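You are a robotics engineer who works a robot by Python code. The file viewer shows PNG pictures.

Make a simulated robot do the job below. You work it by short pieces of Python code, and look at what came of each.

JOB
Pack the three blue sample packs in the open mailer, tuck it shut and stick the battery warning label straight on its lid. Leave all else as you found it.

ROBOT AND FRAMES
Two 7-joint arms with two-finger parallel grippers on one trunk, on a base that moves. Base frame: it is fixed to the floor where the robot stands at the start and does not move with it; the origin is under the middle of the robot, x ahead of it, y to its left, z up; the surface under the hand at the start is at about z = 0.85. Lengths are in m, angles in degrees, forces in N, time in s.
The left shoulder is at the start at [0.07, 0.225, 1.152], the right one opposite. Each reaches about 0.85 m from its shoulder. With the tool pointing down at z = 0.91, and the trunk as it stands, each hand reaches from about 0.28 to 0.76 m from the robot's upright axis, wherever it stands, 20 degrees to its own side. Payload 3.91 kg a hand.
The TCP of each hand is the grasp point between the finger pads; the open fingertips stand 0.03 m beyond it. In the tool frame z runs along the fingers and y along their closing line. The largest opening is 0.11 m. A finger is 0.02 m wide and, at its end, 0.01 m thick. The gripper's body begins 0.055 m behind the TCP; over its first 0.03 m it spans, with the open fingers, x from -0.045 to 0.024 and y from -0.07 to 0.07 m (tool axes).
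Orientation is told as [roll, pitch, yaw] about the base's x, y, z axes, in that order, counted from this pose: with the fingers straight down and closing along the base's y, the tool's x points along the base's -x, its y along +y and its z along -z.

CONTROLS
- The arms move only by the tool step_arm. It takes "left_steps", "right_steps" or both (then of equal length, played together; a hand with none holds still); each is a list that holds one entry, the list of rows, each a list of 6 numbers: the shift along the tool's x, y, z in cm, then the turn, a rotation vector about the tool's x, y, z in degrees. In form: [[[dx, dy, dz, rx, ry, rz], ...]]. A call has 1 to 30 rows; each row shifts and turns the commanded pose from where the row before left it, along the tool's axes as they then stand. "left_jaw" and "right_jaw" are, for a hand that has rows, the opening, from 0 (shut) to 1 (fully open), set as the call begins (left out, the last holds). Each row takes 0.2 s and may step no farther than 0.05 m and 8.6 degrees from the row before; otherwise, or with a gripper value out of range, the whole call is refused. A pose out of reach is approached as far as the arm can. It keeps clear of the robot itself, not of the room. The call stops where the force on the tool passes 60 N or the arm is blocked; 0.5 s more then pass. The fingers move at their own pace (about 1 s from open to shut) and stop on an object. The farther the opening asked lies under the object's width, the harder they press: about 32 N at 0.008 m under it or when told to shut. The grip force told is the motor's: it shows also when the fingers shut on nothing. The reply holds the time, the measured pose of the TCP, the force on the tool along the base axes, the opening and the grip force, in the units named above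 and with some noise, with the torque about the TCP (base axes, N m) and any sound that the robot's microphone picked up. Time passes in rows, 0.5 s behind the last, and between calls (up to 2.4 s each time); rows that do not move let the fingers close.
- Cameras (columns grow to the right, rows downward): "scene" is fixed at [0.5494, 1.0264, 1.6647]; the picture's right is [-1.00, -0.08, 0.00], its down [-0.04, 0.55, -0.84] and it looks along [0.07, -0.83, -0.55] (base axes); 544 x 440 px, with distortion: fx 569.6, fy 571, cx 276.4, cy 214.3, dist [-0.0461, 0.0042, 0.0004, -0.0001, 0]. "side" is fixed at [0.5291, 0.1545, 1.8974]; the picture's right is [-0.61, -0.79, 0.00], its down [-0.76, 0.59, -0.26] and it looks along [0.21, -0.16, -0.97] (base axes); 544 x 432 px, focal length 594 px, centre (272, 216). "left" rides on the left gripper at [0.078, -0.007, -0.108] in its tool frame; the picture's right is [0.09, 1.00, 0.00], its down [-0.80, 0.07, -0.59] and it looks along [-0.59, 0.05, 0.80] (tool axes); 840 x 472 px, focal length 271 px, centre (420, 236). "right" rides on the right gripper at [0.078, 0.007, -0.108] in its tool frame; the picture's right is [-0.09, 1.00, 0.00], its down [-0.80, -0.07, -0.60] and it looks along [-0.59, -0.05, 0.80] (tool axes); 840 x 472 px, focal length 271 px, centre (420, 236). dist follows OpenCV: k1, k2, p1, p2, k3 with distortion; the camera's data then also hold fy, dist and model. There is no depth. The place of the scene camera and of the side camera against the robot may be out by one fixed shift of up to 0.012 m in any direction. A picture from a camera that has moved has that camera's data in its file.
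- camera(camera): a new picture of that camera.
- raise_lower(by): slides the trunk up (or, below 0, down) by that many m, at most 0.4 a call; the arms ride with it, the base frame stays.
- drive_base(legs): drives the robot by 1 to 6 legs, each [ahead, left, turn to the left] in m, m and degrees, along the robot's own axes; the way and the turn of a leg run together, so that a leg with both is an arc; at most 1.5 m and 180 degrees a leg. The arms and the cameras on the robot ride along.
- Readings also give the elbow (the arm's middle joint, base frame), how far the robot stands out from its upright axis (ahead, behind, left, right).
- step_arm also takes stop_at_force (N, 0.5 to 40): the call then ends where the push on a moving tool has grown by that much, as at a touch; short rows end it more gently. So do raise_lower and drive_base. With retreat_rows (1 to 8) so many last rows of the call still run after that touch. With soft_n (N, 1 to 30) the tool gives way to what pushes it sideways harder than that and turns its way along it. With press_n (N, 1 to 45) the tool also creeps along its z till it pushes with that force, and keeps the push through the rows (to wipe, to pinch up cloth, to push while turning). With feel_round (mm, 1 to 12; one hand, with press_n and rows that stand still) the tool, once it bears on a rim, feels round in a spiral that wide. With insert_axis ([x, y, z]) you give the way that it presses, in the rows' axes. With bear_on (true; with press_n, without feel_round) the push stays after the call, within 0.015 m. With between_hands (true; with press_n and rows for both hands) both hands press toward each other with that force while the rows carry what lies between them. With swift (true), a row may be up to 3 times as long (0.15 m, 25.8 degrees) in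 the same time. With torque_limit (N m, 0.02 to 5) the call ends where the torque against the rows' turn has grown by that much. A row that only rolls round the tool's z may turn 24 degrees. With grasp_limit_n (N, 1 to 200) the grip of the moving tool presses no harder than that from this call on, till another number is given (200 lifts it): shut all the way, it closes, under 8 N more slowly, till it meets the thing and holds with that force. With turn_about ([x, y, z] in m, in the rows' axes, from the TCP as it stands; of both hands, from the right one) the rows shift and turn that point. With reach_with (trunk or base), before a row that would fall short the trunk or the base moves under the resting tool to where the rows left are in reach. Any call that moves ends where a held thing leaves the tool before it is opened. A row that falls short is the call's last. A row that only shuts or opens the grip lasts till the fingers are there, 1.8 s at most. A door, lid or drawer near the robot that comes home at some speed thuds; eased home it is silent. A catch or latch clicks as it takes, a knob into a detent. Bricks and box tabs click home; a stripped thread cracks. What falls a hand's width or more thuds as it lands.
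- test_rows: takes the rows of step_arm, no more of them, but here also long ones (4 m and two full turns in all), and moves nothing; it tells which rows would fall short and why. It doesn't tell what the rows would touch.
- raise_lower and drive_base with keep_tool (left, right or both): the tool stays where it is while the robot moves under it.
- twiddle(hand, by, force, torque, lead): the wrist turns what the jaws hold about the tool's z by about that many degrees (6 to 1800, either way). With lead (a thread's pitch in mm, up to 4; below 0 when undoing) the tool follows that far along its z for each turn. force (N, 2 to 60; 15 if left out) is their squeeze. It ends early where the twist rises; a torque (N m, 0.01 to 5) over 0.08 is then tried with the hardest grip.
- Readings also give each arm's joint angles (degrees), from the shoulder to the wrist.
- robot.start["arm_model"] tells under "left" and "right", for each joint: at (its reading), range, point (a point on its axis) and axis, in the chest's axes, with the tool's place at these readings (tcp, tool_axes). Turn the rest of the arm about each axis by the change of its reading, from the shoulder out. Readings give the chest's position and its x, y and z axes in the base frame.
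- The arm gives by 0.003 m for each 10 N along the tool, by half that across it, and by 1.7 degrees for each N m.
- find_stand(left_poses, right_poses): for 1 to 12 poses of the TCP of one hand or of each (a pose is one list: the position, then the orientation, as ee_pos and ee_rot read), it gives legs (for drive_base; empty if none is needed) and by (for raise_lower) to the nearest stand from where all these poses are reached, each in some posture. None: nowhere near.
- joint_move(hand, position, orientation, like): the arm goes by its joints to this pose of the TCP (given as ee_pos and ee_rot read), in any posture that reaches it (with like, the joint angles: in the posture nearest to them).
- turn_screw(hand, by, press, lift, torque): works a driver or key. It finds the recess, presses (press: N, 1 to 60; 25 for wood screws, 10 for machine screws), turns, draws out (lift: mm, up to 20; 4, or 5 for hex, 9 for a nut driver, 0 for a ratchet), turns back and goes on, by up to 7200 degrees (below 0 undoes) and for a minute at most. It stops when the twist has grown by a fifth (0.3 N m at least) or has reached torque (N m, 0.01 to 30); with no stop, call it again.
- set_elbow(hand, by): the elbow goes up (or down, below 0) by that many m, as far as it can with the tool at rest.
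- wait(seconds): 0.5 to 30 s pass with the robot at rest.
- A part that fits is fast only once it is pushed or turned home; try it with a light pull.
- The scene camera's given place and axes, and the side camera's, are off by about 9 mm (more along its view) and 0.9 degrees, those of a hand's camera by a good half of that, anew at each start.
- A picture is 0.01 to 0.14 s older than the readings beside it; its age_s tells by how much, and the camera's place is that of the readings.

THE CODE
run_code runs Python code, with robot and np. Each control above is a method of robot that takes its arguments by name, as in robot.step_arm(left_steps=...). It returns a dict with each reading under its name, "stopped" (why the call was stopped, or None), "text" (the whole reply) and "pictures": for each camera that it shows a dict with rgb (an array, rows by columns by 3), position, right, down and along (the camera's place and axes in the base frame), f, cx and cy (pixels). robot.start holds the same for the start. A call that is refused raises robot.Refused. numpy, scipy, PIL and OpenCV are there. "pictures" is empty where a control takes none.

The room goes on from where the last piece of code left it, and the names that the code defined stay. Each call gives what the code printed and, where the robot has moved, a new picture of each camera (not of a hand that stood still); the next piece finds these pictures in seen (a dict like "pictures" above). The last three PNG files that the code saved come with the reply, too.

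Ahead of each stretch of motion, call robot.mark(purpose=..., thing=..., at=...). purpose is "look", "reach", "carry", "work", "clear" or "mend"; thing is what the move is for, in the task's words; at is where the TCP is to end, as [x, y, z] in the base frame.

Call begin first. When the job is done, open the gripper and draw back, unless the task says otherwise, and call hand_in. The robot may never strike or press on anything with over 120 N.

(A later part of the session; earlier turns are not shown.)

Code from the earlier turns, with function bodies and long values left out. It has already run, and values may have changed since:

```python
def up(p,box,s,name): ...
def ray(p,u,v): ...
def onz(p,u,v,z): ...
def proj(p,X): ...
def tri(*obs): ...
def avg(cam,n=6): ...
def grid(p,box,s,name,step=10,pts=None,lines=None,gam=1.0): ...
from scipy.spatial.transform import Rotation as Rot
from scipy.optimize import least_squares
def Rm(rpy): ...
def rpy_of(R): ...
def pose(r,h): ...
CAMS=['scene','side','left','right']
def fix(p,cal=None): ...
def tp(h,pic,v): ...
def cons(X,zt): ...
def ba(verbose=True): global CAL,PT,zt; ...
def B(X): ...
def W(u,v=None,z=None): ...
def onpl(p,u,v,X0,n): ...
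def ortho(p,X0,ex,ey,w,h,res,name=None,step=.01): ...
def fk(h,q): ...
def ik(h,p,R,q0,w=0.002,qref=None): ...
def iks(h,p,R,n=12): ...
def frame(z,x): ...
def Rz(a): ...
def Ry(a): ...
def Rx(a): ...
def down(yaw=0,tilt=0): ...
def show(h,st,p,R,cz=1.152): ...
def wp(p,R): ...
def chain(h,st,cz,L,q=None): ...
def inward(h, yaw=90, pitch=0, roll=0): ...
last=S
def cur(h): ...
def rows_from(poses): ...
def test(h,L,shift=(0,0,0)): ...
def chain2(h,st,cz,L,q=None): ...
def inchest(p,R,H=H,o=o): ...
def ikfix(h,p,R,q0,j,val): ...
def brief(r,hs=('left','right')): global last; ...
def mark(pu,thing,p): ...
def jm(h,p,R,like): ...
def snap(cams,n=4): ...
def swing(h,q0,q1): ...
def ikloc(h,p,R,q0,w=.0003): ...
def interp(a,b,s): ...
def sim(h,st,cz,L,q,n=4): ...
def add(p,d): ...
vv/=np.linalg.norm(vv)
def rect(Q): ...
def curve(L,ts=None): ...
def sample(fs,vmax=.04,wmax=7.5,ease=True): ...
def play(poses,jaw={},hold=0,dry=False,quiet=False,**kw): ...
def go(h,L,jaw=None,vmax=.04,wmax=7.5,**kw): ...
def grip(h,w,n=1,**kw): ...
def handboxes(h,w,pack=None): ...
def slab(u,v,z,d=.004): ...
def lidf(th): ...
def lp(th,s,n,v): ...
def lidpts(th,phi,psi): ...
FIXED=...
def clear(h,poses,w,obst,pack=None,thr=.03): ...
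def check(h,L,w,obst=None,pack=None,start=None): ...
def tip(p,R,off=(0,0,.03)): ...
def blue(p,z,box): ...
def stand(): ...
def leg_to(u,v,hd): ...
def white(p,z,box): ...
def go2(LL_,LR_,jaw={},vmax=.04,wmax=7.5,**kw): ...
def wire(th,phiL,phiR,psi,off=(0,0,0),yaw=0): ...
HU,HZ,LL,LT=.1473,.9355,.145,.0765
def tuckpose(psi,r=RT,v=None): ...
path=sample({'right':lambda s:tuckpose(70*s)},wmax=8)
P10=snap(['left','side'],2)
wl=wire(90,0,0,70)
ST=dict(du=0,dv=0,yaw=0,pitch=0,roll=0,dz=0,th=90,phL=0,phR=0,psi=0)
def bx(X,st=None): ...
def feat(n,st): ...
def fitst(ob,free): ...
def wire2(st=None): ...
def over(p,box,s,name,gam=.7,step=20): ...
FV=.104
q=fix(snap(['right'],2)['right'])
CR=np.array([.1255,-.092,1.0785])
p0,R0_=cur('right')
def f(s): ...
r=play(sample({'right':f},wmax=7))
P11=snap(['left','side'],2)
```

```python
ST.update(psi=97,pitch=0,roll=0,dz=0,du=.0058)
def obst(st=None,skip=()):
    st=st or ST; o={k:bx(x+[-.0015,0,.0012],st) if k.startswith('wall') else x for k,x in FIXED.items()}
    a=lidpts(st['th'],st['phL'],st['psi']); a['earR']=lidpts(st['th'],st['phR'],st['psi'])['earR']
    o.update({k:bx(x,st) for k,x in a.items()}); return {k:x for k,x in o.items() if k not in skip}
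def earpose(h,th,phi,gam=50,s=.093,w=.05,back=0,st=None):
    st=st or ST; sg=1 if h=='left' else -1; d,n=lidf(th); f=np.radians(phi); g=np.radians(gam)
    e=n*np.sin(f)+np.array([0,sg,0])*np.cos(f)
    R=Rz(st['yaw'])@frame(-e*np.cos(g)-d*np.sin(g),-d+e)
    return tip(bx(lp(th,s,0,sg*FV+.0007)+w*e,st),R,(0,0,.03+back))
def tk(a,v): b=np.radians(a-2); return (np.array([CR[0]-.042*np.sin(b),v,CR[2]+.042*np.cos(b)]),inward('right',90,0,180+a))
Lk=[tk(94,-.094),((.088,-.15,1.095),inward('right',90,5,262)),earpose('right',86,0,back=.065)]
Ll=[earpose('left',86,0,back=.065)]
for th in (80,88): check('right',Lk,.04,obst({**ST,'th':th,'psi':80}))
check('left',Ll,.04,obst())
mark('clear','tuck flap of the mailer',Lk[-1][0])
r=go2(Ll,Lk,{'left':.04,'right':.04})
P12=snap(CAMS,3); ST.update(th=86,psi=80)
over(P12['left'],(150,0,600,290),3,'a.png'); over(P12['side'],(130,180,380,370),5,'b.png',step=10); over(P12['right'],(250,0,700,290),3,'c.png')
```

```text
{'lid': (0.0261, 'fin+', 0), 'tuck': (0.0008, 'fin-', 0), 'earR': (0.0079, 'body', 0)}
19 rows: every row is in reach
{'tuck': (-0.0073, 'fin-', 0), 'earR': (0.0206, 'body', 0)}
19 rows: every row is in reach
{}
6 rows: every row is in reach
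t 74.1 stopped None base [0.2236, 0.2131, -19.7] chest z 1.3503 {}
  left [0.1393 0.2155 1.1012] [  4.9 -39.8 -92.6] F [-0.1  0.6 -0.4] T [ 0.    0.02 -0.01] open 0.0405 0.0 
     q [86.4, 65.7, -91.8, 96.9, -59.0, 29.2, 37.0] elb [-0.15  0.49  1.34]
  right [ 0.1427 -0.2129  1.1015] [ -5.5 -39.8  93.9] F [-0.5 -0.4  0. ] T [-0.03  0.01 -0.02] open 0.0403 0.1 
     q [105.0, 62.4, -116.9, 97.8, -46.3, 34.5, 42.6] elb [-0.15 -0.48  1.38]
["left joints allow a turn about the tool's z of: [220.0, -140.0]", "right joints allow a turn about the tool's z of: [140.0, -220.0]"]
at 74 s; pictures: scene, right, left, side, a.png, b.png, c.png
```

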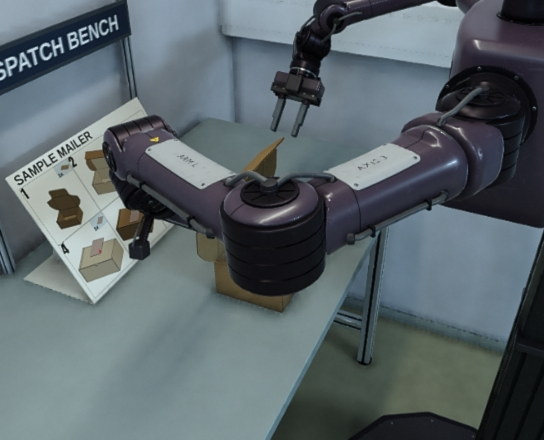

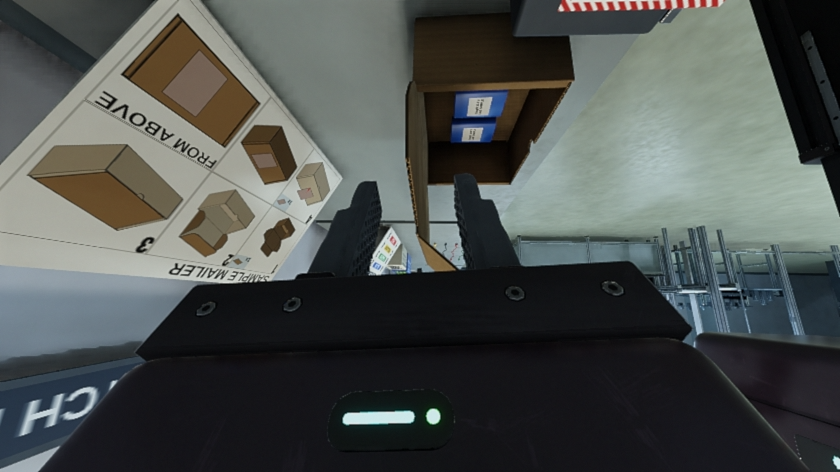

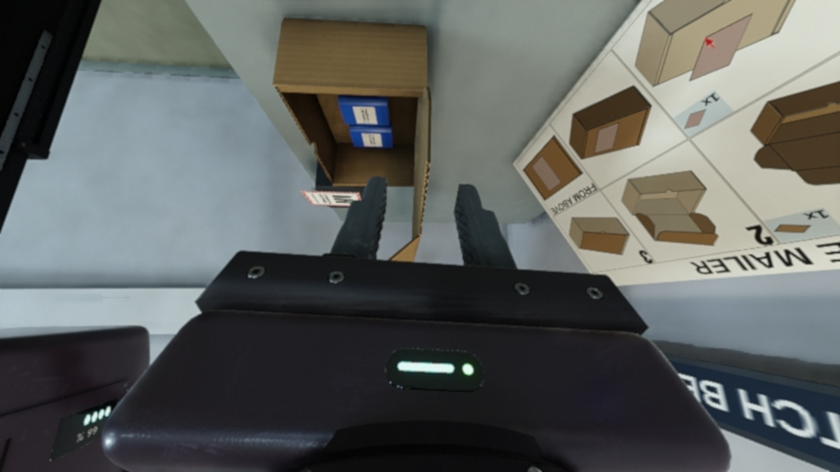

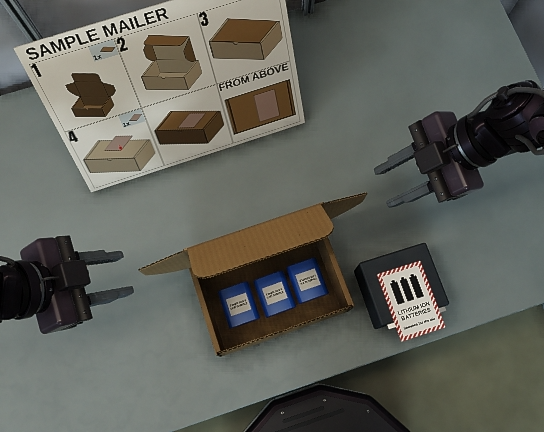

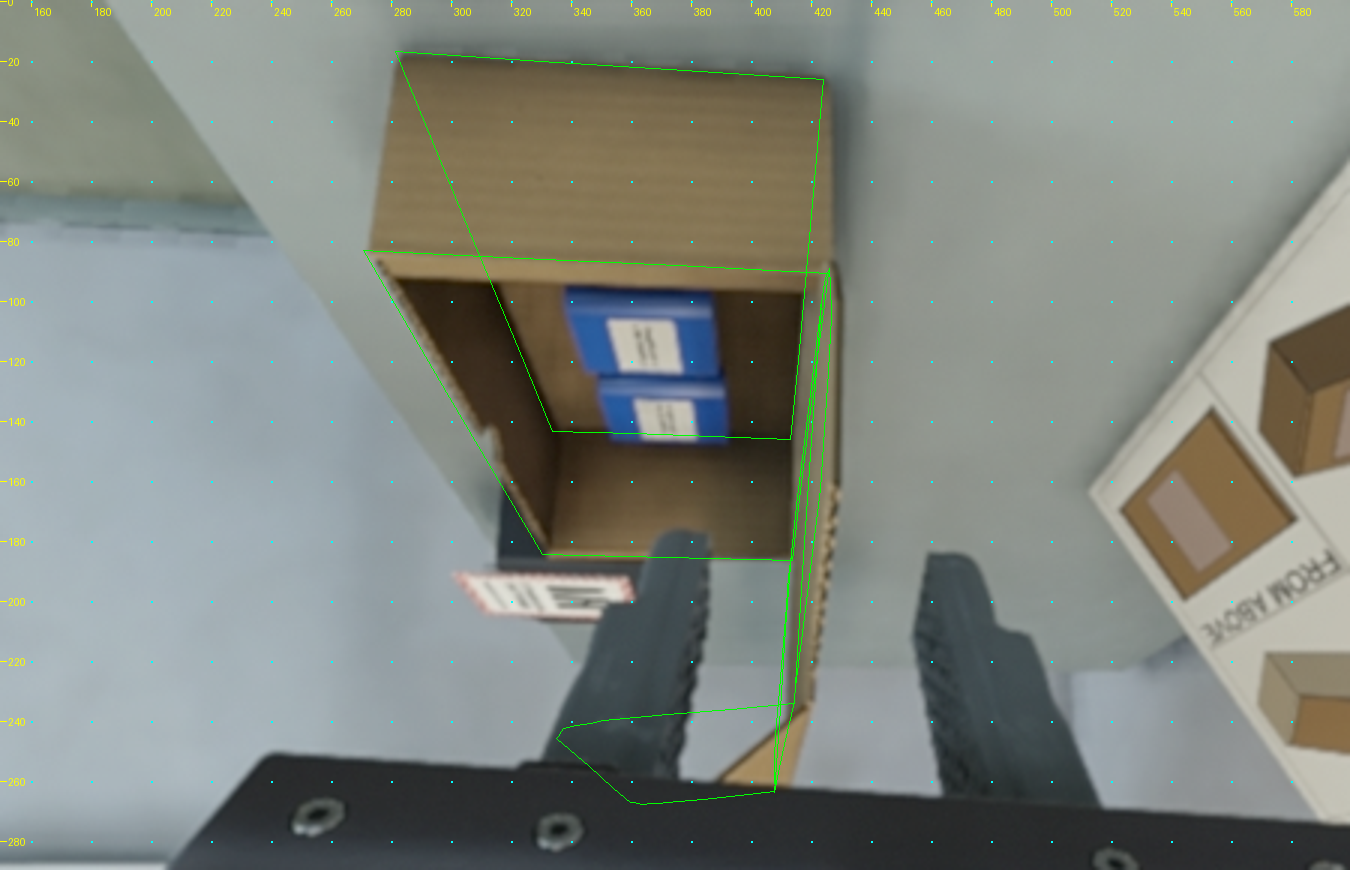

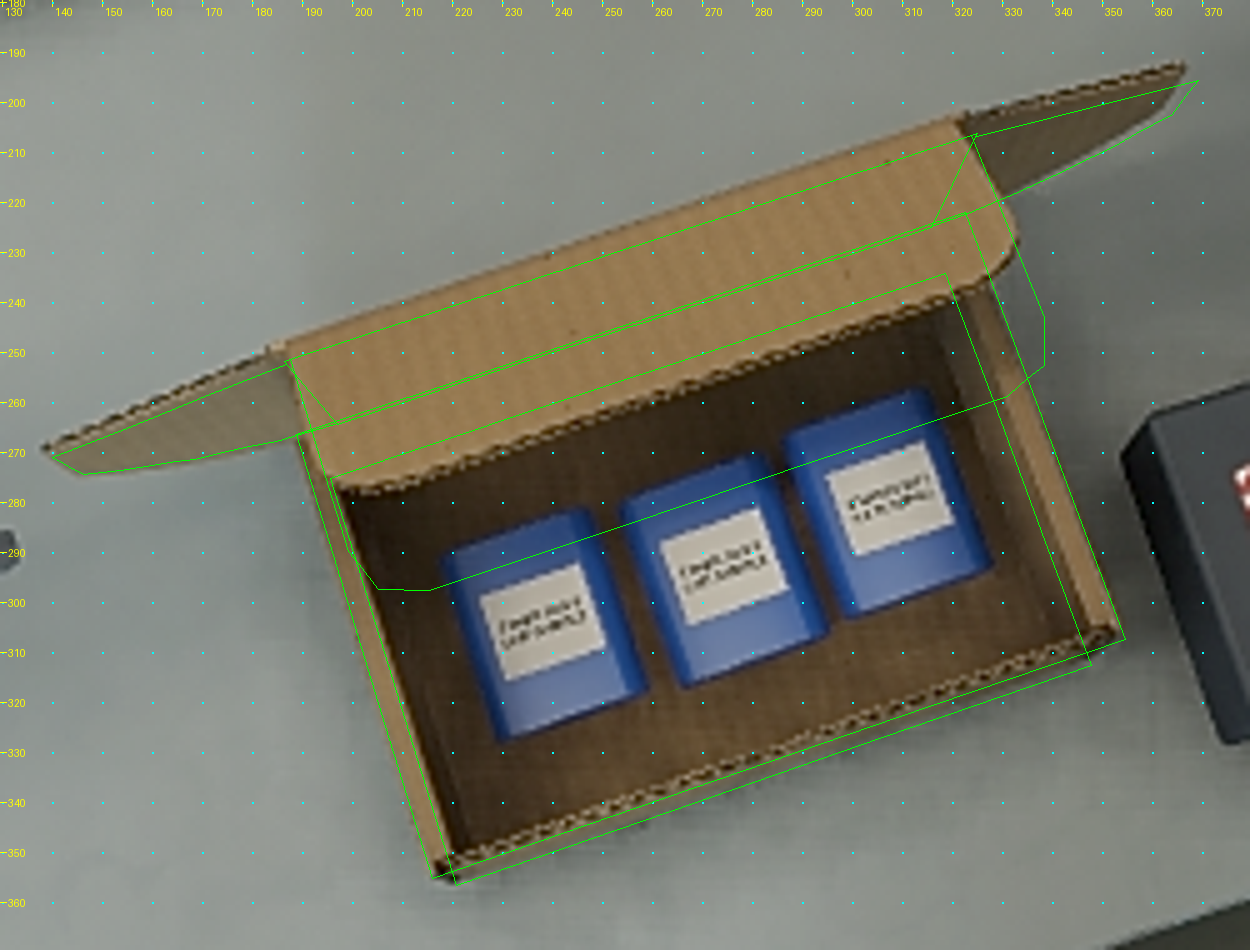

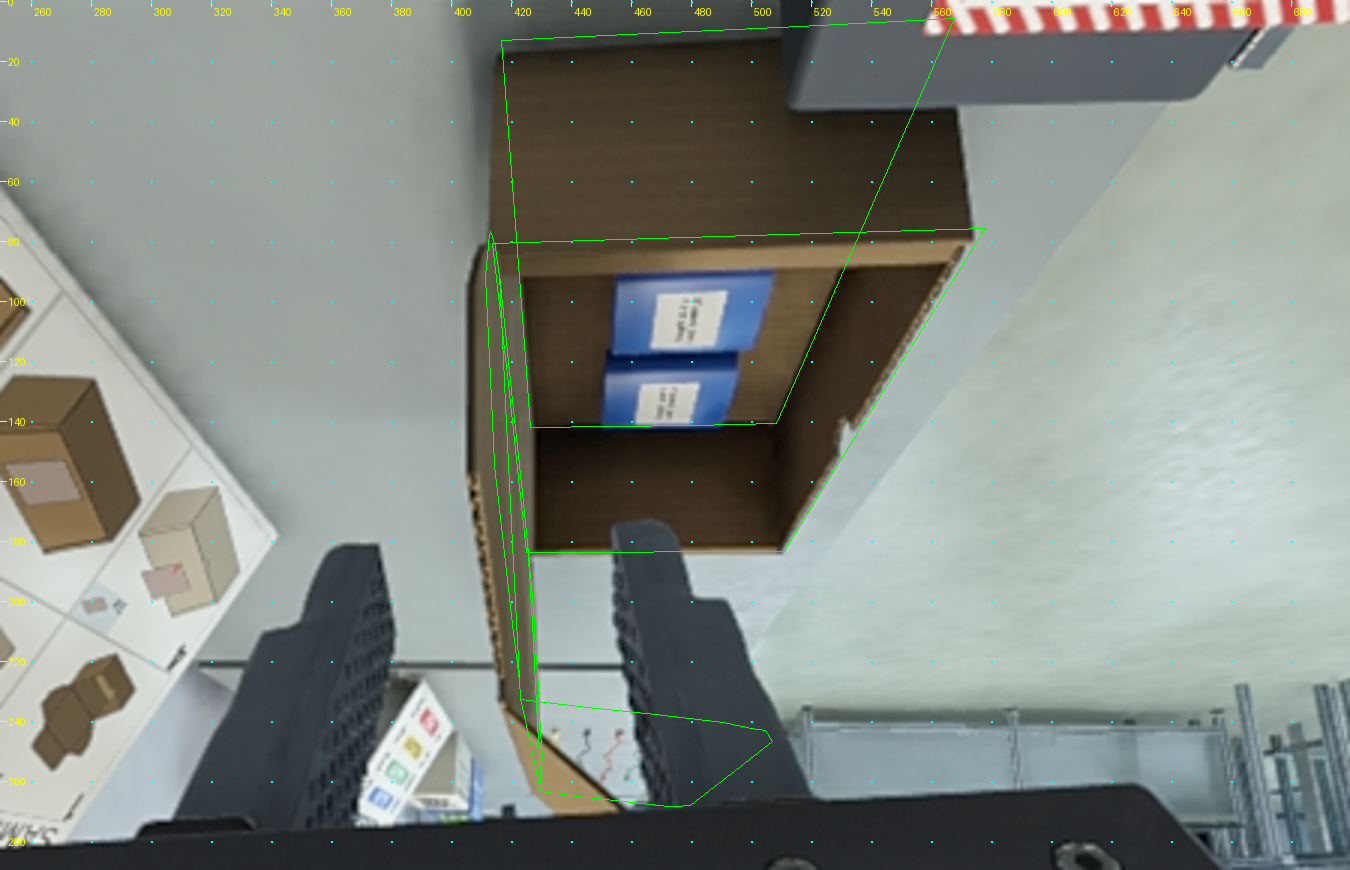

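```python
ST['psi']=45
fitst([(P12['side'],{'earL':(138,269),'earR':(366.5,192.7),'lidL':(183.5,249),'lidR':(321,203),'ftL':(216.3,355.3),'ftR':(353.7,306),'line:tip':(260,257.5)}),
       (P12['left'],{'ftL':(272.5,83.5),'btL':(427.5,90.5),'fbL':(282.5,18),'bbL':(426,27),'earL':(428,162),'lidL':(418.5,234.5),'ftR':(331,185.5)}),
       (P12['right'],{'ftR':(574.5,79),'btR':(412,82),'bbR':(414,18),'earR':(407,158),'lidR':(417.5,235),'ftL':(511,184)})],['du','dv','yaw','th','psi'])
print(B(onpl(fix(P12['right']),455,269,W(0,-.1,0),vv))-feat('lidR',ST))
```

```text
{'du': 0.0078, 'dv': 0.0003, 'yaw': 0.6107, 'pitch': 0, 'roll': 0, 'dz': 0, 'th': 87.0649, 'phL': 0, 'phR': 0, 'psi': 44.3139}
[('si', 'earL', [-0.1, 0.5]), ('si', 'earR', [0.5, 0.2]), ('si', 'lidL', [0.8, 0.2]), ('si', 'lidR', [1.3, 0.2]), ('si', 'ftL', [-1.0, -0.9]), ('si', 'ftR', [-0.1, -0.1]), ('si', 'line:tip', [0.0, 0.0]), ('le', 'ftL', [-0.6, -0.9]), ('le', 'btL', [-0.4, -0.8]), ('le', 'fbL', [-0.0, -1.9]), ('le', 'bbL', [-0.6, -1.9]), ('le', 'earL', [0.1, -1.3]), ('le', 'lidL', [0.3, -0.2]), ('le', 'ftR', [0.7, -1.2]), ('ri', 'ftR', [0.3, -2.6]), ('ri', 'btR', [-0.8, -0.1]), ('ri', 'bbR', [0.3, -3.6]), ('ri', 'earR', [-0.3, -2.5]), ('ri', 'lidR', [-0.2, -0.9]), ('ri', 'ftL', [-1.0, -0.5])]
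[-0.0329  0.0018  0.0298]
at 74 s; pictures: none, as the robot has not moved
```

```python
GAM=54; TH0=ST['th']
def foldpath(h):
    return [earpose(h,TH0,0,GAM)]+[earpose(h,TH0,f,GAM) for f in np.linspace(0,97,10)[1:]]+[earpose(h,t,np.interp(t,[42,55],[91,97]),GAM) for t in np.linspace(TH0,42,7)[1:]]
print(robot.test_rows(**{h+'_steps':[rows_from([cur(h)]+foldpath(h))] for h in('left','right')})['text'])
_hb=handboxes
def handboxes(h,w,pack=None):
    b=_hb(h,w,pack); b['side']=((-.046,-.017,-.098),(-.02,.017,-.059)); return b
for th,ph in [(TH0,0),(TH0,45),(TH0,80),(TH0,97),(60,97),(42,91)]:
    for h,e in(('left','earL'),('right','earR')):
        print(round(th),ph,h,clear(h,[earpose(h,th,ph,GAM)],.003,obst({**ST,'th':th,'phL':ph,'phR':ph},[e])))
for h in('left','right'): sim(h,stand(),1.35,[cur(h)]+foldpath(h)[::3],last[h+'_joint angles'],3)
```

```text
left hand would fall short: row 10, 11, 12, 16 (row 10: joint 5, 7 at its end (1 is at the shoulder); short by 0.008 m and 7.0 degrees; another posture of the arm reaches the last pose; with reach_with the robot looks for a place from which the rows are in reach)
right hand would fall short: row 10, 11, 12, 16 (row 10: joint 5, 7 at its end (1 is at the shoulder); short by 0.007 m and 6.0 degrees; another posture of the arm reaches the last pose; with reach_with the robot looks for a place from which the rows are in reach)
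87 0 left {}
87 0 right {}
87 45 left {}
87 45 right {}
87 80 left {'tuck': (0.0151, 'side', 0)}
87 80 right {'tuck': (0.0148, 'side', 0)}
87 97 left {'tuck': (0.012, 'side', 0)}
87 97 right {'tuck': (0.0119, 'side', 0)}
60 97 left {'tuck': (0.012, 'side', 0)}
60 97 right {'tuck': (0.0119, 'side', 0)}
42 91 left {'wallF': (0.0196, 'fin+', 0), 'wallL': (0.0153, 'tip+', 0), 'tuck': (0.0137, 'side', 0)}
42 91 right {'wallF': (0.0195, 'fin-', 0), 'wallR': (0.0153, 'tip-', 0), 'disp': (0.0219, 'body', 0), 'label': (0.0251, 'body', 0), 'tuck': (0.0137, 'side', 0)}
left [0.139 0.216 1.101] [ 86.  65. -92.  96. -59.  30.  37.] err 0.0000 elb [-0.15  0.49  1.34] j5 [0.1  0.36 1.31]
left [0.147 0.173 1.053] [ 82.  57. -94.  94. -55.  22.  40.] err 0.0000 elb [-0.12  0.46  1.33] j5 [0.11 0.31 1.27]
left [0.111 0.162 1.051] [ 75.  69. -91. 117. -41.  -5.  74.] err 0.0000 elb [-0.18  0.5   1.32] j5 [0.02 0.3  1.26]
left [0.087 0.134 1.049] [ 71.  63. -91. 129. -45. -39. 111.] err 0.0000 elb [-0.15  0.48  1.3 ] j5 [-0.03  0.23  1.26]
left [0.081 0.097 1.049] [ 66.  40. -83. 122. -82. -59. 170.] err 0.0201 elb [-0.08  0.4   1.25] j5 [-0.01  0.12  1.26]
left [0.043 0.096 1.013] [  60.   36. -101.  124.  -64.  -98.  170.] err 0.0004 elb [-0.08  0.38  1.22] j5 [-0.08  0.1   1.16]
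left [0.022 0.103 0.964] [  76.   12. -145.  112.  -26. -113.  170.] err 0.0148 elb [-0.02  0.27  1.26] j5 [-0.12  0.1   1.06]
right [ 0.143 -0.213  1.102] [ 104.   62. -117.   97.  -46.   35.   43.] err 0.0000 elb [-0.15 -0.48  1.38] j5 [ 0.1  -0.35  1.31]
right [ 0.151 -0.17   1.053] [  98.   53. -117.   94.  -42.   28.   47.] err 0.0000 elb [-0.11 -0.45  1.37] j5 [ 0.11 -0.3   1.27]
right [ 0.115 -0.16   1.051] [  94.   66. -113.  116.  -34.   -2.   77.] err 0.0000 elb [-0.16 -0.49  1.35] j5 [ 0.02 -0.29  1.26]
right [ 0.089 -0.132  1.049] [  90.   60. -111.  128.  -38.  -36.  115.] err 0.0000 elb [-0.13 -0.48  1.34] j5 [-0.03 -0.23  1.26]
right [ 0.083 -0.095  1.049] [ 67.  38. -84. 121. -82. -58. 170.] err 0.0174 elb [-0.07 -0.4   1.26] j5 [-0.01 -0.12  1.26]
right [ 0.045 -0.095  1.013] [  64.   34. -106.  123.  -62.  -96.  170.] err 0.0004 elb [-0.07 -0.38  1.23] j5 [-0.08 -0.1   1.16]
right [ 0.024 -0.102  0.964] [  76.   11. -145.  111.  -27. -113.  170.] err 0.0149 elb [-0.02 -0.27  1.26] j5 [-0.12 -0.1   1.06]
at 74 s; pictures: scene, side
```

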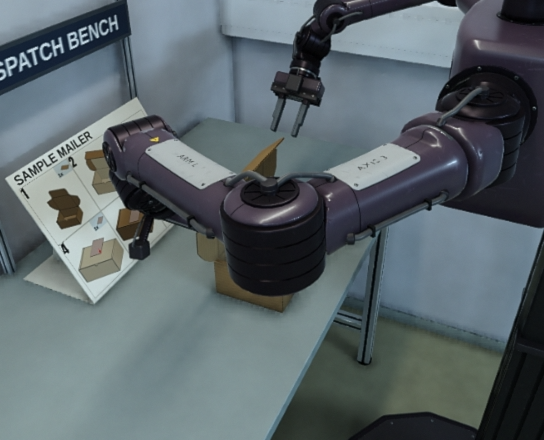

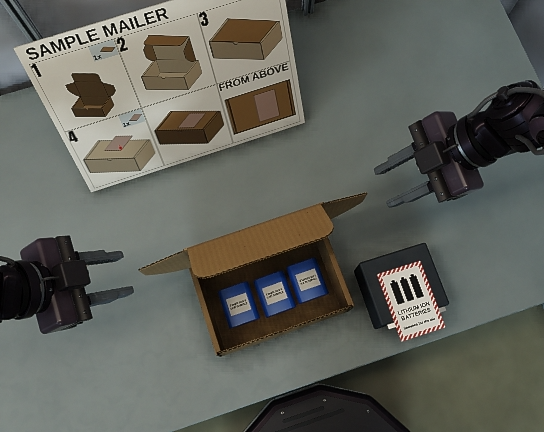

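```python
def tshift(paths,du,dz):
    sh=np.array([du,0,dz]); a={}
    for h,L in paths.items():
        a[h+'_steps']=[rows_from([cur(h)]+[(p-sh,R) for p,R in [cur(h)]+L])]
    return robot.test_rows(**a)['text']
for du in (-.05,-.09,-.13):
    for dz in (-.06,0,.06,.12):
        print(du,dz,[l[:130] for l in tshift({h:foldpath(h) for h in('left','right')},du,dz).split('\n')])
```

```text
-0.05 -0.06 ['left hand would fall short: row 11, 12, 13, 14, 15 (row 11: joint 5, 7 at its end (1 is at the shoulder); short by 0.007 m and 5.0', 'right hand would fall short: row 11, 12, 13, 14, 15 (row 11: joint 5, 7 at its end (1 is at the shoulder); short by 0.005 m and 4.']
-0.05 0 ['left hand would fall short: row 17 (row 17: joint 3, 7 at its end (1 is at the shoulder); short by 0.008 m and 3.0 degrees; anothe', 'right hand would fall short: row 17 (row 17: joint 3, 7 at its end (1 is at the shoulder); short by 0.012 m and 5.0 degrees; anoth']
-0.05 0.06 ['left hand would fall short: row 16, 17 (row 16: joint 3, 7 at its end (1 is at the shoulder); short by 0.004 m and 2.0 degrees; an', 'right hand would fall short: row 16, 17 (row 16: joint 3, 7 at its end (1 is at the shoulder); short by 0.008 m and 3.0 degrees; a']
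-0.05 0.12 ['every row is in reach']
-0.09 -0.06 ['left hand would fall short: row 12 (row 12: joint 5, 7 at its end (1 is at the shoulder); short by 0.01 m and 4.0 degrees; another']
-0.09 0 ['left hand would fall short: row 17 (row 17: joint 3, 7 at its end (1 is at the shoulder); short by 0.012 m and 5.0 degrees; anothe', 'right hand would fall short: row 17 (row 17: joint 3, 7 at its end (1 is at the shoulder); short by 0.014 m and 6.0 degrees; anoth']
-0.09 0.06 ['left hand would fall short: row 16, 17 (row 16: joint 3, 7 at its end (1 is at the shoulder); short by 0.007 m and 3.0 degrees; an', 'right hand would fall short: row 16, 17 (row 16: joint 3, 7 at its end (1 is at the shoulder); short by 0.01 m and 4.0 degrees; an']
-0.09 0.12 ['every row is in reach']
-0.13 -0.06 ['right hand would fall short: row 17 (row 17: joint 3, 7 at its end (1 is at the shoulder); short by 0.006 m and 3.0 degrees; anoth']
-0.13 0 ['left hand would fall short: row 17 (row 17: joint 3, 7 at its end (1 is at the shoulder); short by 0.013 m and 6.0 degrees; anothe', 'right hand would fall short: row 17 (row 17: joint 3, 7 at its end (1 is at the shoulder); short by 0.018 m and 8.0 degrees; anoth']
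-0.13 0.06 ['left hand would fall short: row 17 (row 17: joint 3, 5 at its end (1 is at the shoulder); short by 0.009 m and 4.0 degrees; anothe']
-0.13 0.12 ['every row is in reach']
at 74 s; pictures: scene, side
```

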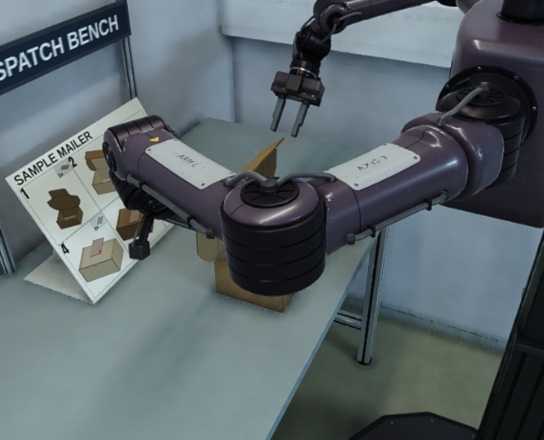

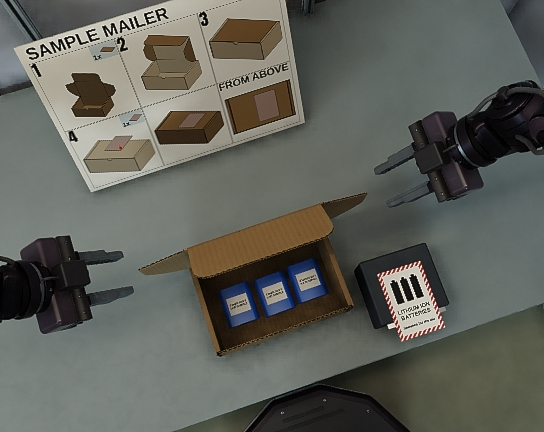

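```python
FL=Rz(180)
def ear2(h,th,phi,back=0,**k):
    p,R=earpose(h,th,phi,GAM,back=back,**k); return p,R@FL
def foldpath2(h):
    sg=1 if h=='left' else -1; p,R=cur(h)
    return [(p,R@Rz(sg*a)) for a in (60,120,179)]+[(p,R@FL) for p,R in foldpath(h)]
for du,dz in [(0,0),(-.05,0),(-.09,0),(0,-.06),(-.05,-.06),(-.09,-.06),(-.09,-.12),(-.13,-.12)]:
    print(du,dz,[l[:150] for l in tshift({h:foldpath2(h)+[ear2(h,42,91,.05)] for h in('left','right')},du,dz).split('\n')])
```

```text
0 0 ['left hand would fall short: row 16, 17, 18, 19, 20, 21 (row 16: the arm would meet the other arm; short by 0.016 m and 7.0 degrees; another posture of', "right hand would fall short: row 17, 18, 19, 20, 21 (row 17: the arm would meet the robot's body; short by 0.01 m and 4.0 degrees; another posture of "]
-0.05 0 ['left hand would fall short: row 18, 19, 20, 21 (row 18: joint 3, 5 at its end (1 is at the shoulder); short by 0.017 m and 7.0 degrees; another postur', "right hand would fall short: row 18, 19, 20, 21 (row 18: the arm would meet the robot's body; short by 0.006 m and 2.0 degrees; another posture of the"]
-0.09 0 ["left hand would fall short: row 19, 20, 21 (row 19: the arm would meet the robot's body; short by 0.006 m and 2.0 degrees; another posture of the arm ", "right hand would fall short: row 20, 21 (row 20: the arm would meet the robot's body; short by 0.019 m and 8.0 degrees; another posture of the arm rea"]
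0 -0.06 ['left hand would fall short: row 16, 17, 18, 19, 20, 21 (row 16: the arm would meet the other arm; short by 0.016 m and 7.0 degrees; another posture of', 'right hand would fall short: row 17, 18, 19, 20, 21 (row 17: joint 5 at its end (1 is at the shoulder); short by 0.008 m and 3.0 degrees; another post']
-0.05 -0.06 ['left hand would fall short: row 17, 18, 19, 20, 21 (row 17: the arm would meet the other arm; short by 0.018 m and 7.0 degrees; another posture of the', "right hand would fall short: row 18, 19, 20, 21 (row 18: the arm would meet the robot's body; short by 0.011 m and 5.0 degrees; another posture of the"]
-0.09 -0.06 ['left hand would fall short: row 18, 19, 20, 21 (row 18: joint 3, 5 at its end (1 is at the shoulder); short by 0.003 m and 1.0 degrees; another postur', "right hand would fall short: row 19, 20, 21 (row 19: the arm would meet the robot's body; short by 0.009 m and 4.0 degrees; another posture of the arm"]
-0.09 -0.12 ['left hand would fall short: row 19, 20, 21 (row 19: joint 3, 5 at its end (1 is at the shoulder); short by 0.014 m and 6.0 degrees; another posture of', 'right hand would fall short: row 18, 19, 20, 21 (row 18: the arm would meet the other arm; short by 0.017 m and 7.0 degrees; another posture of the ar']
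-0.13 -0.12 ['left hand would fall short: row 19, 20, 21 (row 19: joint 3, 5 at its end (1 is at the shoulder); short by 0.005 m and 2.0 degrees; another posture of', "right hand would fall short: row 20, 21 (row 20: the arm would meet the robot's body; short by 0.006 m and 3.0 degrees; another posture of the arm rea"]
at 74 s; pictures: scene, side
```

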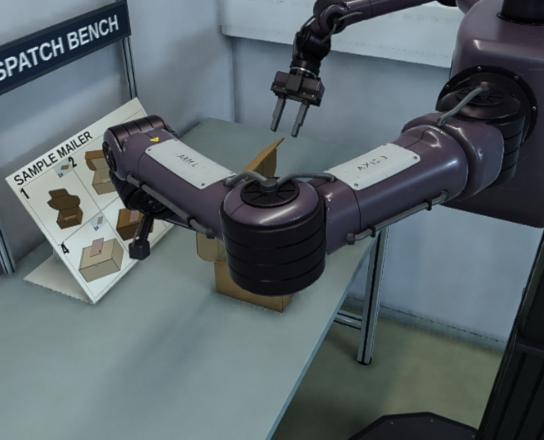

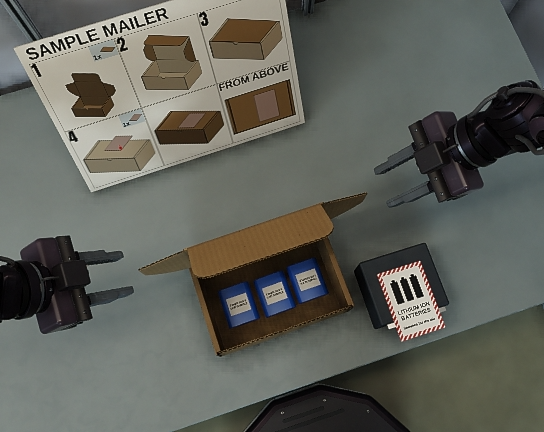

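```python
def sim2(h,st,cz,L,q,n=3,w=.0003,every=1):
    H=Rz(st[2]); o=np.array([st[0],st[1],cz]); q=np.array(q,float); prev=L[0]
    for i,P_ in enumerate(L):
        em=0
        for s in np.linspace(0,1,n+1)[1:]:
            q,e=ikloc(h,*inchest(*interp(prev,P_,s),H,o),q,w); em=max(em,e)
        pts=fk(h,q)[2]@H.T+o; prev=P_
        if i%every==0 or i==len(L)-1: print(' ',h,np.round(P_[0],3),q.round(0),'err %.4f'%em,'elb',pts[3].round(2))
    return q
for du,cz in [(0,1.35),(-.06,1.35),(-.06,1.41),(-.06,1.47)]:
    print(du,cz); sim2('right',stand()+[du,0,0],cz,([cur('right')]+foldpath('right'))[::-1],[-15,35,-50,115,45,0,20],every=2)
print('forward');_=sim2('right',stand()+[-.06,0,0],1.47,[cur('right')]+foldpath('right'),last['right_joint angles'])
```

```text
0 1.35
  right [ 0.024 -0.102  0.964] [-20.  24. -53. 107.  57.   4.  10.] err 0.0000 elb [-0.39 -0.33  1.08]
  right [ 0.036 -0.095  0.997] [-20.  18. -51. 119.  59. -19.  -1.] err 0.0000 elb [-0.39 -0.31  1.07]
  right [ 0.056 -0.095  1.026] [-14.   8. -47. 125.  67. -42. -23.] err 0.0000 elb [-0.36 -0.25  1.06]
  right [ 0.083 -0.095  1.049] [ -8. -21. -32. 121.  82. -49. -64.] err 0.0055 elb [-0.32 -0.11  1.07]
  right [ 0.085 -0.12   1.049] [ -7. -16. -23. 126.  75. -71. -80.] err 0.0000 elb [-0.32 -0.14  1.06]
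  right [ 0.096 -0.143  1.05 ] [ -3. -20.  -6. 124.  59. -91. -96.] err 0.0000 elb [-0.3  -0.12  1.07]
  right [ 0.115 -0.16   1.051] [   8.  -18.    5.  115.   51. -109. -112.] err 0.0000 elb [-0.24 -0.14  1.07]
  right [ 0.138 -0.169  1.052] [  17.  -21.   15.  105.   28. -113. -117.] err 0.0169 elb [-0.2  -0.12  1.09]
  right [ 0.143 -0.213  1.102] [  21.  -21.   21.  106.   22. -113. -122.] err 0.0650 elb [-0.18 -0.13  1.09]
-0.06 1.35
  right [ 0.024 -0.102  0.964] [-12.  21. -51. 102.  52.  -1.  13.] err 0.0000 elb [-0.41 -0.32  1.07]
  right [ 0.036 -0.095  0.997] [-11.  16. -47. 113.  54. -25.   2.] err 0.0000 elb [-0.4  -0.29  1.06]
  right [ 0.056 -0.095  1.026] [ -4.   8. -44. 117.  61. -50. -15.] err 0.0000 elb [-0.37 -0.26  1.05]
  right [ 0.083 -0.095  1.049] [  5. -21. -26. 109.  82. -55. -62.] err 0.0014 elb [-0.32 -0.11  1.08]
  right [ 0.085 -0.12   1.049] [  2. -17. -16. 116.  62. -74. -70.] err 0.0000 elb [-0.33 -0.13  1.07]
  right [ 0.096 -0.143  1.05 ] [  12.  -21.   -1.  110.   73.  -91. -110.] err 0.0031 elb [-0.28 -0.12  1.08]
  right [ 0.115 -0.16   1.051] [  20.  -15.    6.  100.   61. -107. -120.] err 0.0000 elb [-0.24 -0.15  1.09]
  right [ 0.138 -0.169  1.052] [  30.  -20.   22.   89.   24. -113. -115.] err 0.0002 elb [-0.2  -0.13  1.11]
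  right [ 0.143 -0.213  1.102] [  38.  -21.   34.   88.    7. -113. -114.] err 0.0441 elb [-0.18 -0.13  1.14]
-0.06 1.41
  right [ 0.024 -0.102  0.964] [-11.  17. -50.  88.  51.   6.  19.] err 0.0000 elb [-0.4  -0.3   1.12]
  right [ 0.036 -0.095  0.997] [-11.  15. -47. 102.  50. -19.  11.] err 0.0000 elb [-0.41 -0.29  1.12]
  right [ 0.056 -0.095  1.026] [ -6.  11. -43. 109.  51. -44.  -1.] err 0.0000 elb [-0.38 -0.27  1.11]
  right [ 0.083 -0.095  1.049] [  7.   7. -42. 105.  61. -69. -13.] err 0.0000 elb [-0.31 -0.25  1.12]
  right [ 0.085 -0.12   1.049] [ -8.  -9. -11. 113.  13. -68. -23.] err 0.0000 elb [-0.38 -0.18  1.11]
  right [ 0.096 -0.143  1.05 ] [  4. -21.  21. 106. -54. -76.  -8.] err 0.0001 elb [-0.32 -0.13  1.13]
  right [ 0.115 -0.16   1.051] [ 22. -21.  39.  89. -82. -83. -10.] err 0.0204 elb [-0.24 -0.13  1.15]
  right [ 0.138 -0.169  1.052] [  49.  -21.   71.   63.  -82. -113.  -42.] err 0.0273 elb [-0.14 -0.14  1.23]
  right [ 0.143 -0.213  1.102] [  38.  -21.   41.   82.   -0. -113. -114.] err 0.0175 elb [-0.18 -0.13  1.19]
-0.06 1.47
  right [ 0.024 -0.102  0.964] [ -9.  11. -48.  72.  50.  15.  25.] err 0.0001 elb [-0.39 -0.27  1.17]
  right [ 0.036 -0.095  0.997] [-11.  12. -45.  90.  46. -11.  17.] err 0.0000 elb [-0.4  -0.28  1.18]
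  right [ 0.056 -0.095  1.026] [ -8.  11. -41. 100.  43. -36.   8.] err 0.0000 elb [-0.39 -0.27  1.17]
  right [ 0.083 -0.095  1.049] [  1.   7. -38. 100.  44. -60.   1.] err 0.0000 elb [-0.34 -0.25  1.17]
  right [ 0.085 -0.12   1.049] [ -8.   1. -12. 105.  -1. -59.  -2.] err 0.0000 elb [-0.38 -0.23  1.17]
  right [ 0.096 -0.143  1.05 ] [ -1.  -8.  12.  99. -46. -62.  -4.] err 0.0000 elb [-0.34 -0.19  1.17]
  right [ 0.115 -0.16   1.051] [ 16.  -4.  24.  80. -80. -63.  -1.] err 0.0000 elb [-0.26 -0.21  1.19]
  right [ 0.138 -0.169  1.052] [ 34.  21. -12.  59. -82. -29.   2.] err 0.0000 elb [-0.19 -0.33  1.25]
  right [ 0.143 -0.213  1.102] [ 51.  36. -43.  55. -82.   3.   1.] err 0.0000 elb [-0.16 -0.39  1.33]
forward
  right [ 0.143 -0.213  1.102] [  87.   45. -118.   71.  -33.   39.   38.] err 0.0001 elb [-0.14 -0.43  1.45]
  right [ 0.151 -0.17   1.053] [  81.   36. -118.   65.  -32.   35.   41.] err 0.0000 elb [-0.11 -0.39  1.42]
  right [ 0.138 -0.169  1.052] [  79.   43. -114.   75.  -29.   24.   49.] err 0.0000 elb [-0.14 -0.42  1.42]
  right [ 0.126 -0.165  1.051] [  77.   48. -111.   84.  -26.   13.   58.] err 0.0000 elb [-0.15 -0.44  1.41]
  right [ 0.115 -0.16   1.051] [  74.   51. -108.   91.  -23.    2.   67.] err 0.0000 elb [-0.17 -0.45  1.41]
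  right [ 0.105 -0.152  1.05 ] [  71.   53. -107.   97.  -21.  -10.   75.] err 0.0000 elb [-0.18 -0.45  1.4 ]
  right [ 0.096 -0.143  1.05 ] [  69.   52. -106.  101.  -19.  -21.   84.] err 0.0000 elb [-0.18 -0.45  1.39]
  right [ 0.089 -0.132  1.049] [  66.   50. -104.  104.  -19.  -33.   93.] err 0.0000 elb [-0.18 -0.44  1.38]
  right [ 0.085 -0.12   1.049] [  63.   47. -101.  105.  -22.  -44.  104.] err 0.0000 elb [-0.17 -0.43  1.37]
  right [ 0.083 -0.107  1.049] [ 59.  42. -96. 104. -29. -54. 116.] err 0.0000 elb [-0.16 -0.41  1.35]
  right [ 0.083 -0.095  1.049] [ 53.  36. -86. 100. -39. -64. 127.] err 0.0000 elb [-0.16 -0.39  1.32]
  right [ 0.069 -0.095  1.039] [  62.   36. -107.  103.  -17.  -67.  124.] err 0.0000 elb [-0.14 -0.39  1.35]
  right [ 0.056 -0.095  1.026] [  72.   28. -129.  102.    1.  -72.  128.] err 0.0000 elb [-0.11 -0.36  1.37]
  right [ 0.045 -0.095  1.013] [  76.   17. -144.   99.   12.  -79.  135.] err 0.0000 elb [-0.09 -0.3   1.38]
  right [ 0.036 -0.095  0.997] [  73.    8. -145.   93.  -20.  -87.  170.] err 0.0072 elb [-0.08 -0.26  1.37]
  right [ 0.029 -0.098  0.981] [  67.    5. -145.   86.  -22.  -94.  170.] err 0.0236 elb [-0.09 -0.24  1.34]
  right [ 0.024 -0.102  0.964] [  61.    2. -145.   79.  -24.  -99.  170.] err 0.0415 elb [-0.11 -0.23  1.31]
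at 74 s; pictures: none, as the robot has not moved
```

```python
WG=.054; SC,WC=.093+.01*np.cos(np.radians(GAM)),WG-.01*np.sin(np.radians(GAM))
def earpush(h,th,phi,yawh,op,st=None,out=0,s=SC,w=WC,thh=None):
    st=st or ST; sg=1 if h=='left' else -1; d,n=lidf(th); f=np.radians(phi); V=np.array([0,sg,0])
    e=n*np.sin(f)+V*np.cos(f); no=-n*np.cos(f)+V*np.sin(f)
    R=earpose(h,TH0 if thh is None else thh,yawh,GAM,st=st)[1]
    return tip(bx(lp(th,s,0,sg*FV+.0007)+w*e+(.0015+out)*no,st),R,(-.01,sg*op/2,.03))
def desc(h,s):
    yh=84+(12-84)*np.clip(s/.62,0,1); k=np.clip((s-.3)/.7,0,1); th=TH0+(42-TH0)*k**1.3
    return th,np.interp(th,[42,55],[94,97]),yh
def descpose(h,s): return earpush(h,*desc(h,s),.045)
paths={h:[earpose(h,TH0,f,GAM,w=WG) for f in np.linspace(0,84,8)]+[descpose(h,s) for s in np.linspace(0,1,12)] for h in('left','right')}
print(tshift(paths,0,0))
for s in np.linspace(0,1,9):
    th,ph,yh=desc('left',s); ob=obst({**ST,'th':th,'phL':ph,'phR':ph})
    P_=descpose('left',s); c=clear('left',[P_],.045,{k:x for k,x in ob.items() if k!='earL'})
    Y=(ob['earL']-P_[0])@P_[1]; dd=min(np.linalg.norm(np.maximum(np.maximum(np.array(lo)-Y,Y-np.array(hi)),0),axis=1).min() for k,(lo,hi) in handboxes('left',.045).items() if k.endswith('-'))
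    print(round(th),round(ph),round(yh),c,'inner finger-flap',round(dd,4))
print(clear('right',[descpose('right',1)],.045,ob))
```

```text
every row is in reach
87 97 84 {'tuck': (0.0177, 'side', 0)} inner finger-flap 0.0365
87 97 69 {'tuck': (0.0178, 'side', 0)} inner finger-flap 0.03
87 97 55 {'tuck': (0.018, 'side', 0)} inner finger-flap 0.0245
85 97 40 {'tuck': (0.0161, 'side', 0)} inner finger-flap 0.0198
78 97 26 {'tuck': (0.013, 'side', 0)} inner finger-flap 0.016
70 97 12 {'tuck': (0.0143, 'side', 0)} inner finger-flap 0.0142
62 97 12 {'tuck': (0.015, 'side', 0)} inner finger-flap 0.0134
52 96 12 {'lid': (0.0288, 'fin+', 0), 'tuck': (0.0229, 'side', 0)} inner finger-flap 0.014
42 94 12 {'wallF': (0.0183, 'tip-', 0), 'wallL': (0.0185, 'tip-', 0), 'lid': (0.0285, 'fin+', 0), 'tuck': (0.0261, 'body', 0)} inner finger-flap 0.0165
{'wallF': (0.0183, 'tip+', 0), 'wallR': (0.0183, 'tip+', 0), 'lid': (0.0276, 'fin-', 0), 'tuck': (0.0249, 'body', 0), 'earR': (0.0013, 'tip-', 0)}
at 74 s; pictures: scene, side
```

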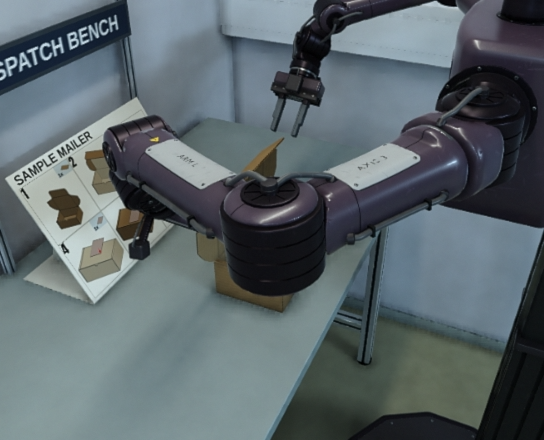

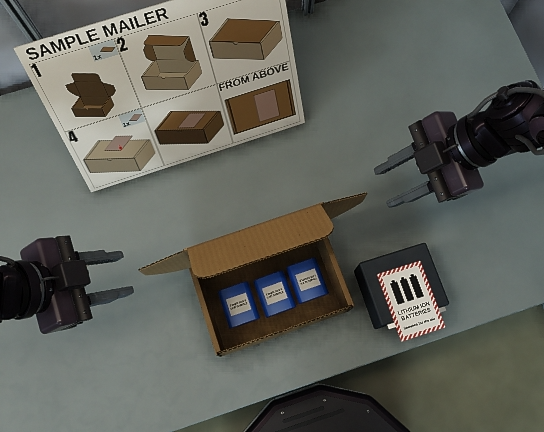

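```python
HS=('left','right')
G={h:earpose(h,TH0,0,GAM,w=WG) for h in HS}
mark('reach','side flaps of the mailer',G['right'][0])
r=go2([G['left']],[G['right']],{'left':.025,'right':.025},vmax=.025)
print([ (cur(h)[0]-G[h][0]).round(4) for h in HS])
def blend(h,f,k=3):
    p0,R0_=cur(h); a,Ra=f(0); e=p0-a; rv=Rot.from_matrix(R0_@Ra.T).as_rotvec()
    def g(s):
        p,R=f(s); c=max(0,1-k*s); return p+c*e,Rot.from_rotvec(c*rv).as_matrix()@R
    return g
if all(np.linalg.norm(cur(h)[0]-G[h][0])<.004 for h in HS):
    r=play({h:[cur(h)]*2 for h in HS},{h:0 for h in HS},grasp_limit_n=20)
    mark('work','side flaps of the mailer',earpose('right',TH0,84,GAM,w=WG)[0])
    r=play(sample({h:blend(h,lambda s,h=h:earpose(h,TH0,84*s,GAM,w=WG),1) for h in HS},wmax=7))
ST.update(phL=84,phR=84)
P13=snap(CAMS,2)
over(P13['left'],(150,0,750,290),2.3,'a.png'); over(P13['side'],(130,180,380,370),4,'b.png'); over(P13['right'],(100,0,700,290),2.3,'c.png')
```

```text
t 75.7 stopped None base [0.2236, 0.2131, -19.7] chest z 1.3504 {}
  left [0.1496 0.1777 1.0513] [  3.9 -36.1 -91.6] F [-0.6 -0.5 -0.4] T [0.01 0.03 0.01] open 0.0246 0.1 
     q [83.1, 58.6, -95.1, 95.4, -54.0, 21.8, 40.4] elb [-0.13  0.47  1.33]
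  right [ 0.152  -0.1757  1.0519] [ -3.8 -36.2  93.1] F [ 0.  -0.7 -0.5] T [0.01 0.03 0.  ] open 0.0251 0.1 
     q [99.9, 53.7, -118.6, 95.2, -40.9, 28.8, 46.8] elb [-0.11 -0.46  1.38]
["left joints allow a turn about the tool's z of: [230.0, -140.0]", "right joints allow a turn about the tool's z of: [130.0, -230.0]"]
[array([ 0.0024,  0.0004, -0.0013]), array([ 0.001 , -0.0018, -0.0007])]
t 77.7 stopped None base [0.2236, 0.2131, -19.7] chest z 1.3504 {}
  left [0.1496 0.1774 1.0518] [  3.7 -36.1 -91.7] F [-0.6  2.   0.4] T [ 0.03  0.01 -0.07] open 0.0024 19.9 
     q [83.2, 58.4, -95.1, 95.2, -54.3, 22.1, 40.2] elb [-0.12  0.47  1.33]
  right [ 0.1517 -0.176   1.0518] [ -3.7 -35.8  92.9] F [ 0.6 -2.5 -0.8] T [-0.07  0.13  0.  ] open 0.0022 19.5 
     q [100.0, 53.7, -118.6, 95.4, -41.3, 28.3, 46.9] elb [-0.11 -0.46  1.38]
["left joints allow a turn about the tool's z of: [230.0, -140.0]", "right joints allow a turn about the tool's z of: [130.0, -230.0]"]
t 81.2 stopped None base [0.2236, 0.2131, -19.7] chest z 1.3495 {}
  left [0.0754 0.1125 1.0486] [  0.6 -39.3  -5.4] F [0.1 1.4 1.3] T [-0.03 -0.    0.11] open 0.0024 18.9 
     q [70.9, 45.4, -88.1, 128.2, -75.7, -55.9, 159.1] elb [-0.08  0.42  1.28]
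  right [ 0.0779 -0.1106  1.0499] [ -0.3 -38.8   6.5] F [ 0.7 -2.7  0.6] T [-0.1   0.08 -0.13] open 0.0024 19.3 
     q [89.0, 41.9, -106.9, 127.9, -65.1, -49.2, 161.9] elb [-0.07 -0.41  1.34]
["left joints allow a turn about the tool's z of: [360.0, -20.0]", "right joints allow a turn about the tool's z of: [20.0, -350.0]"]
at 81 s; pictures: scene, right, left, side, a.png, b.png, c.png
```

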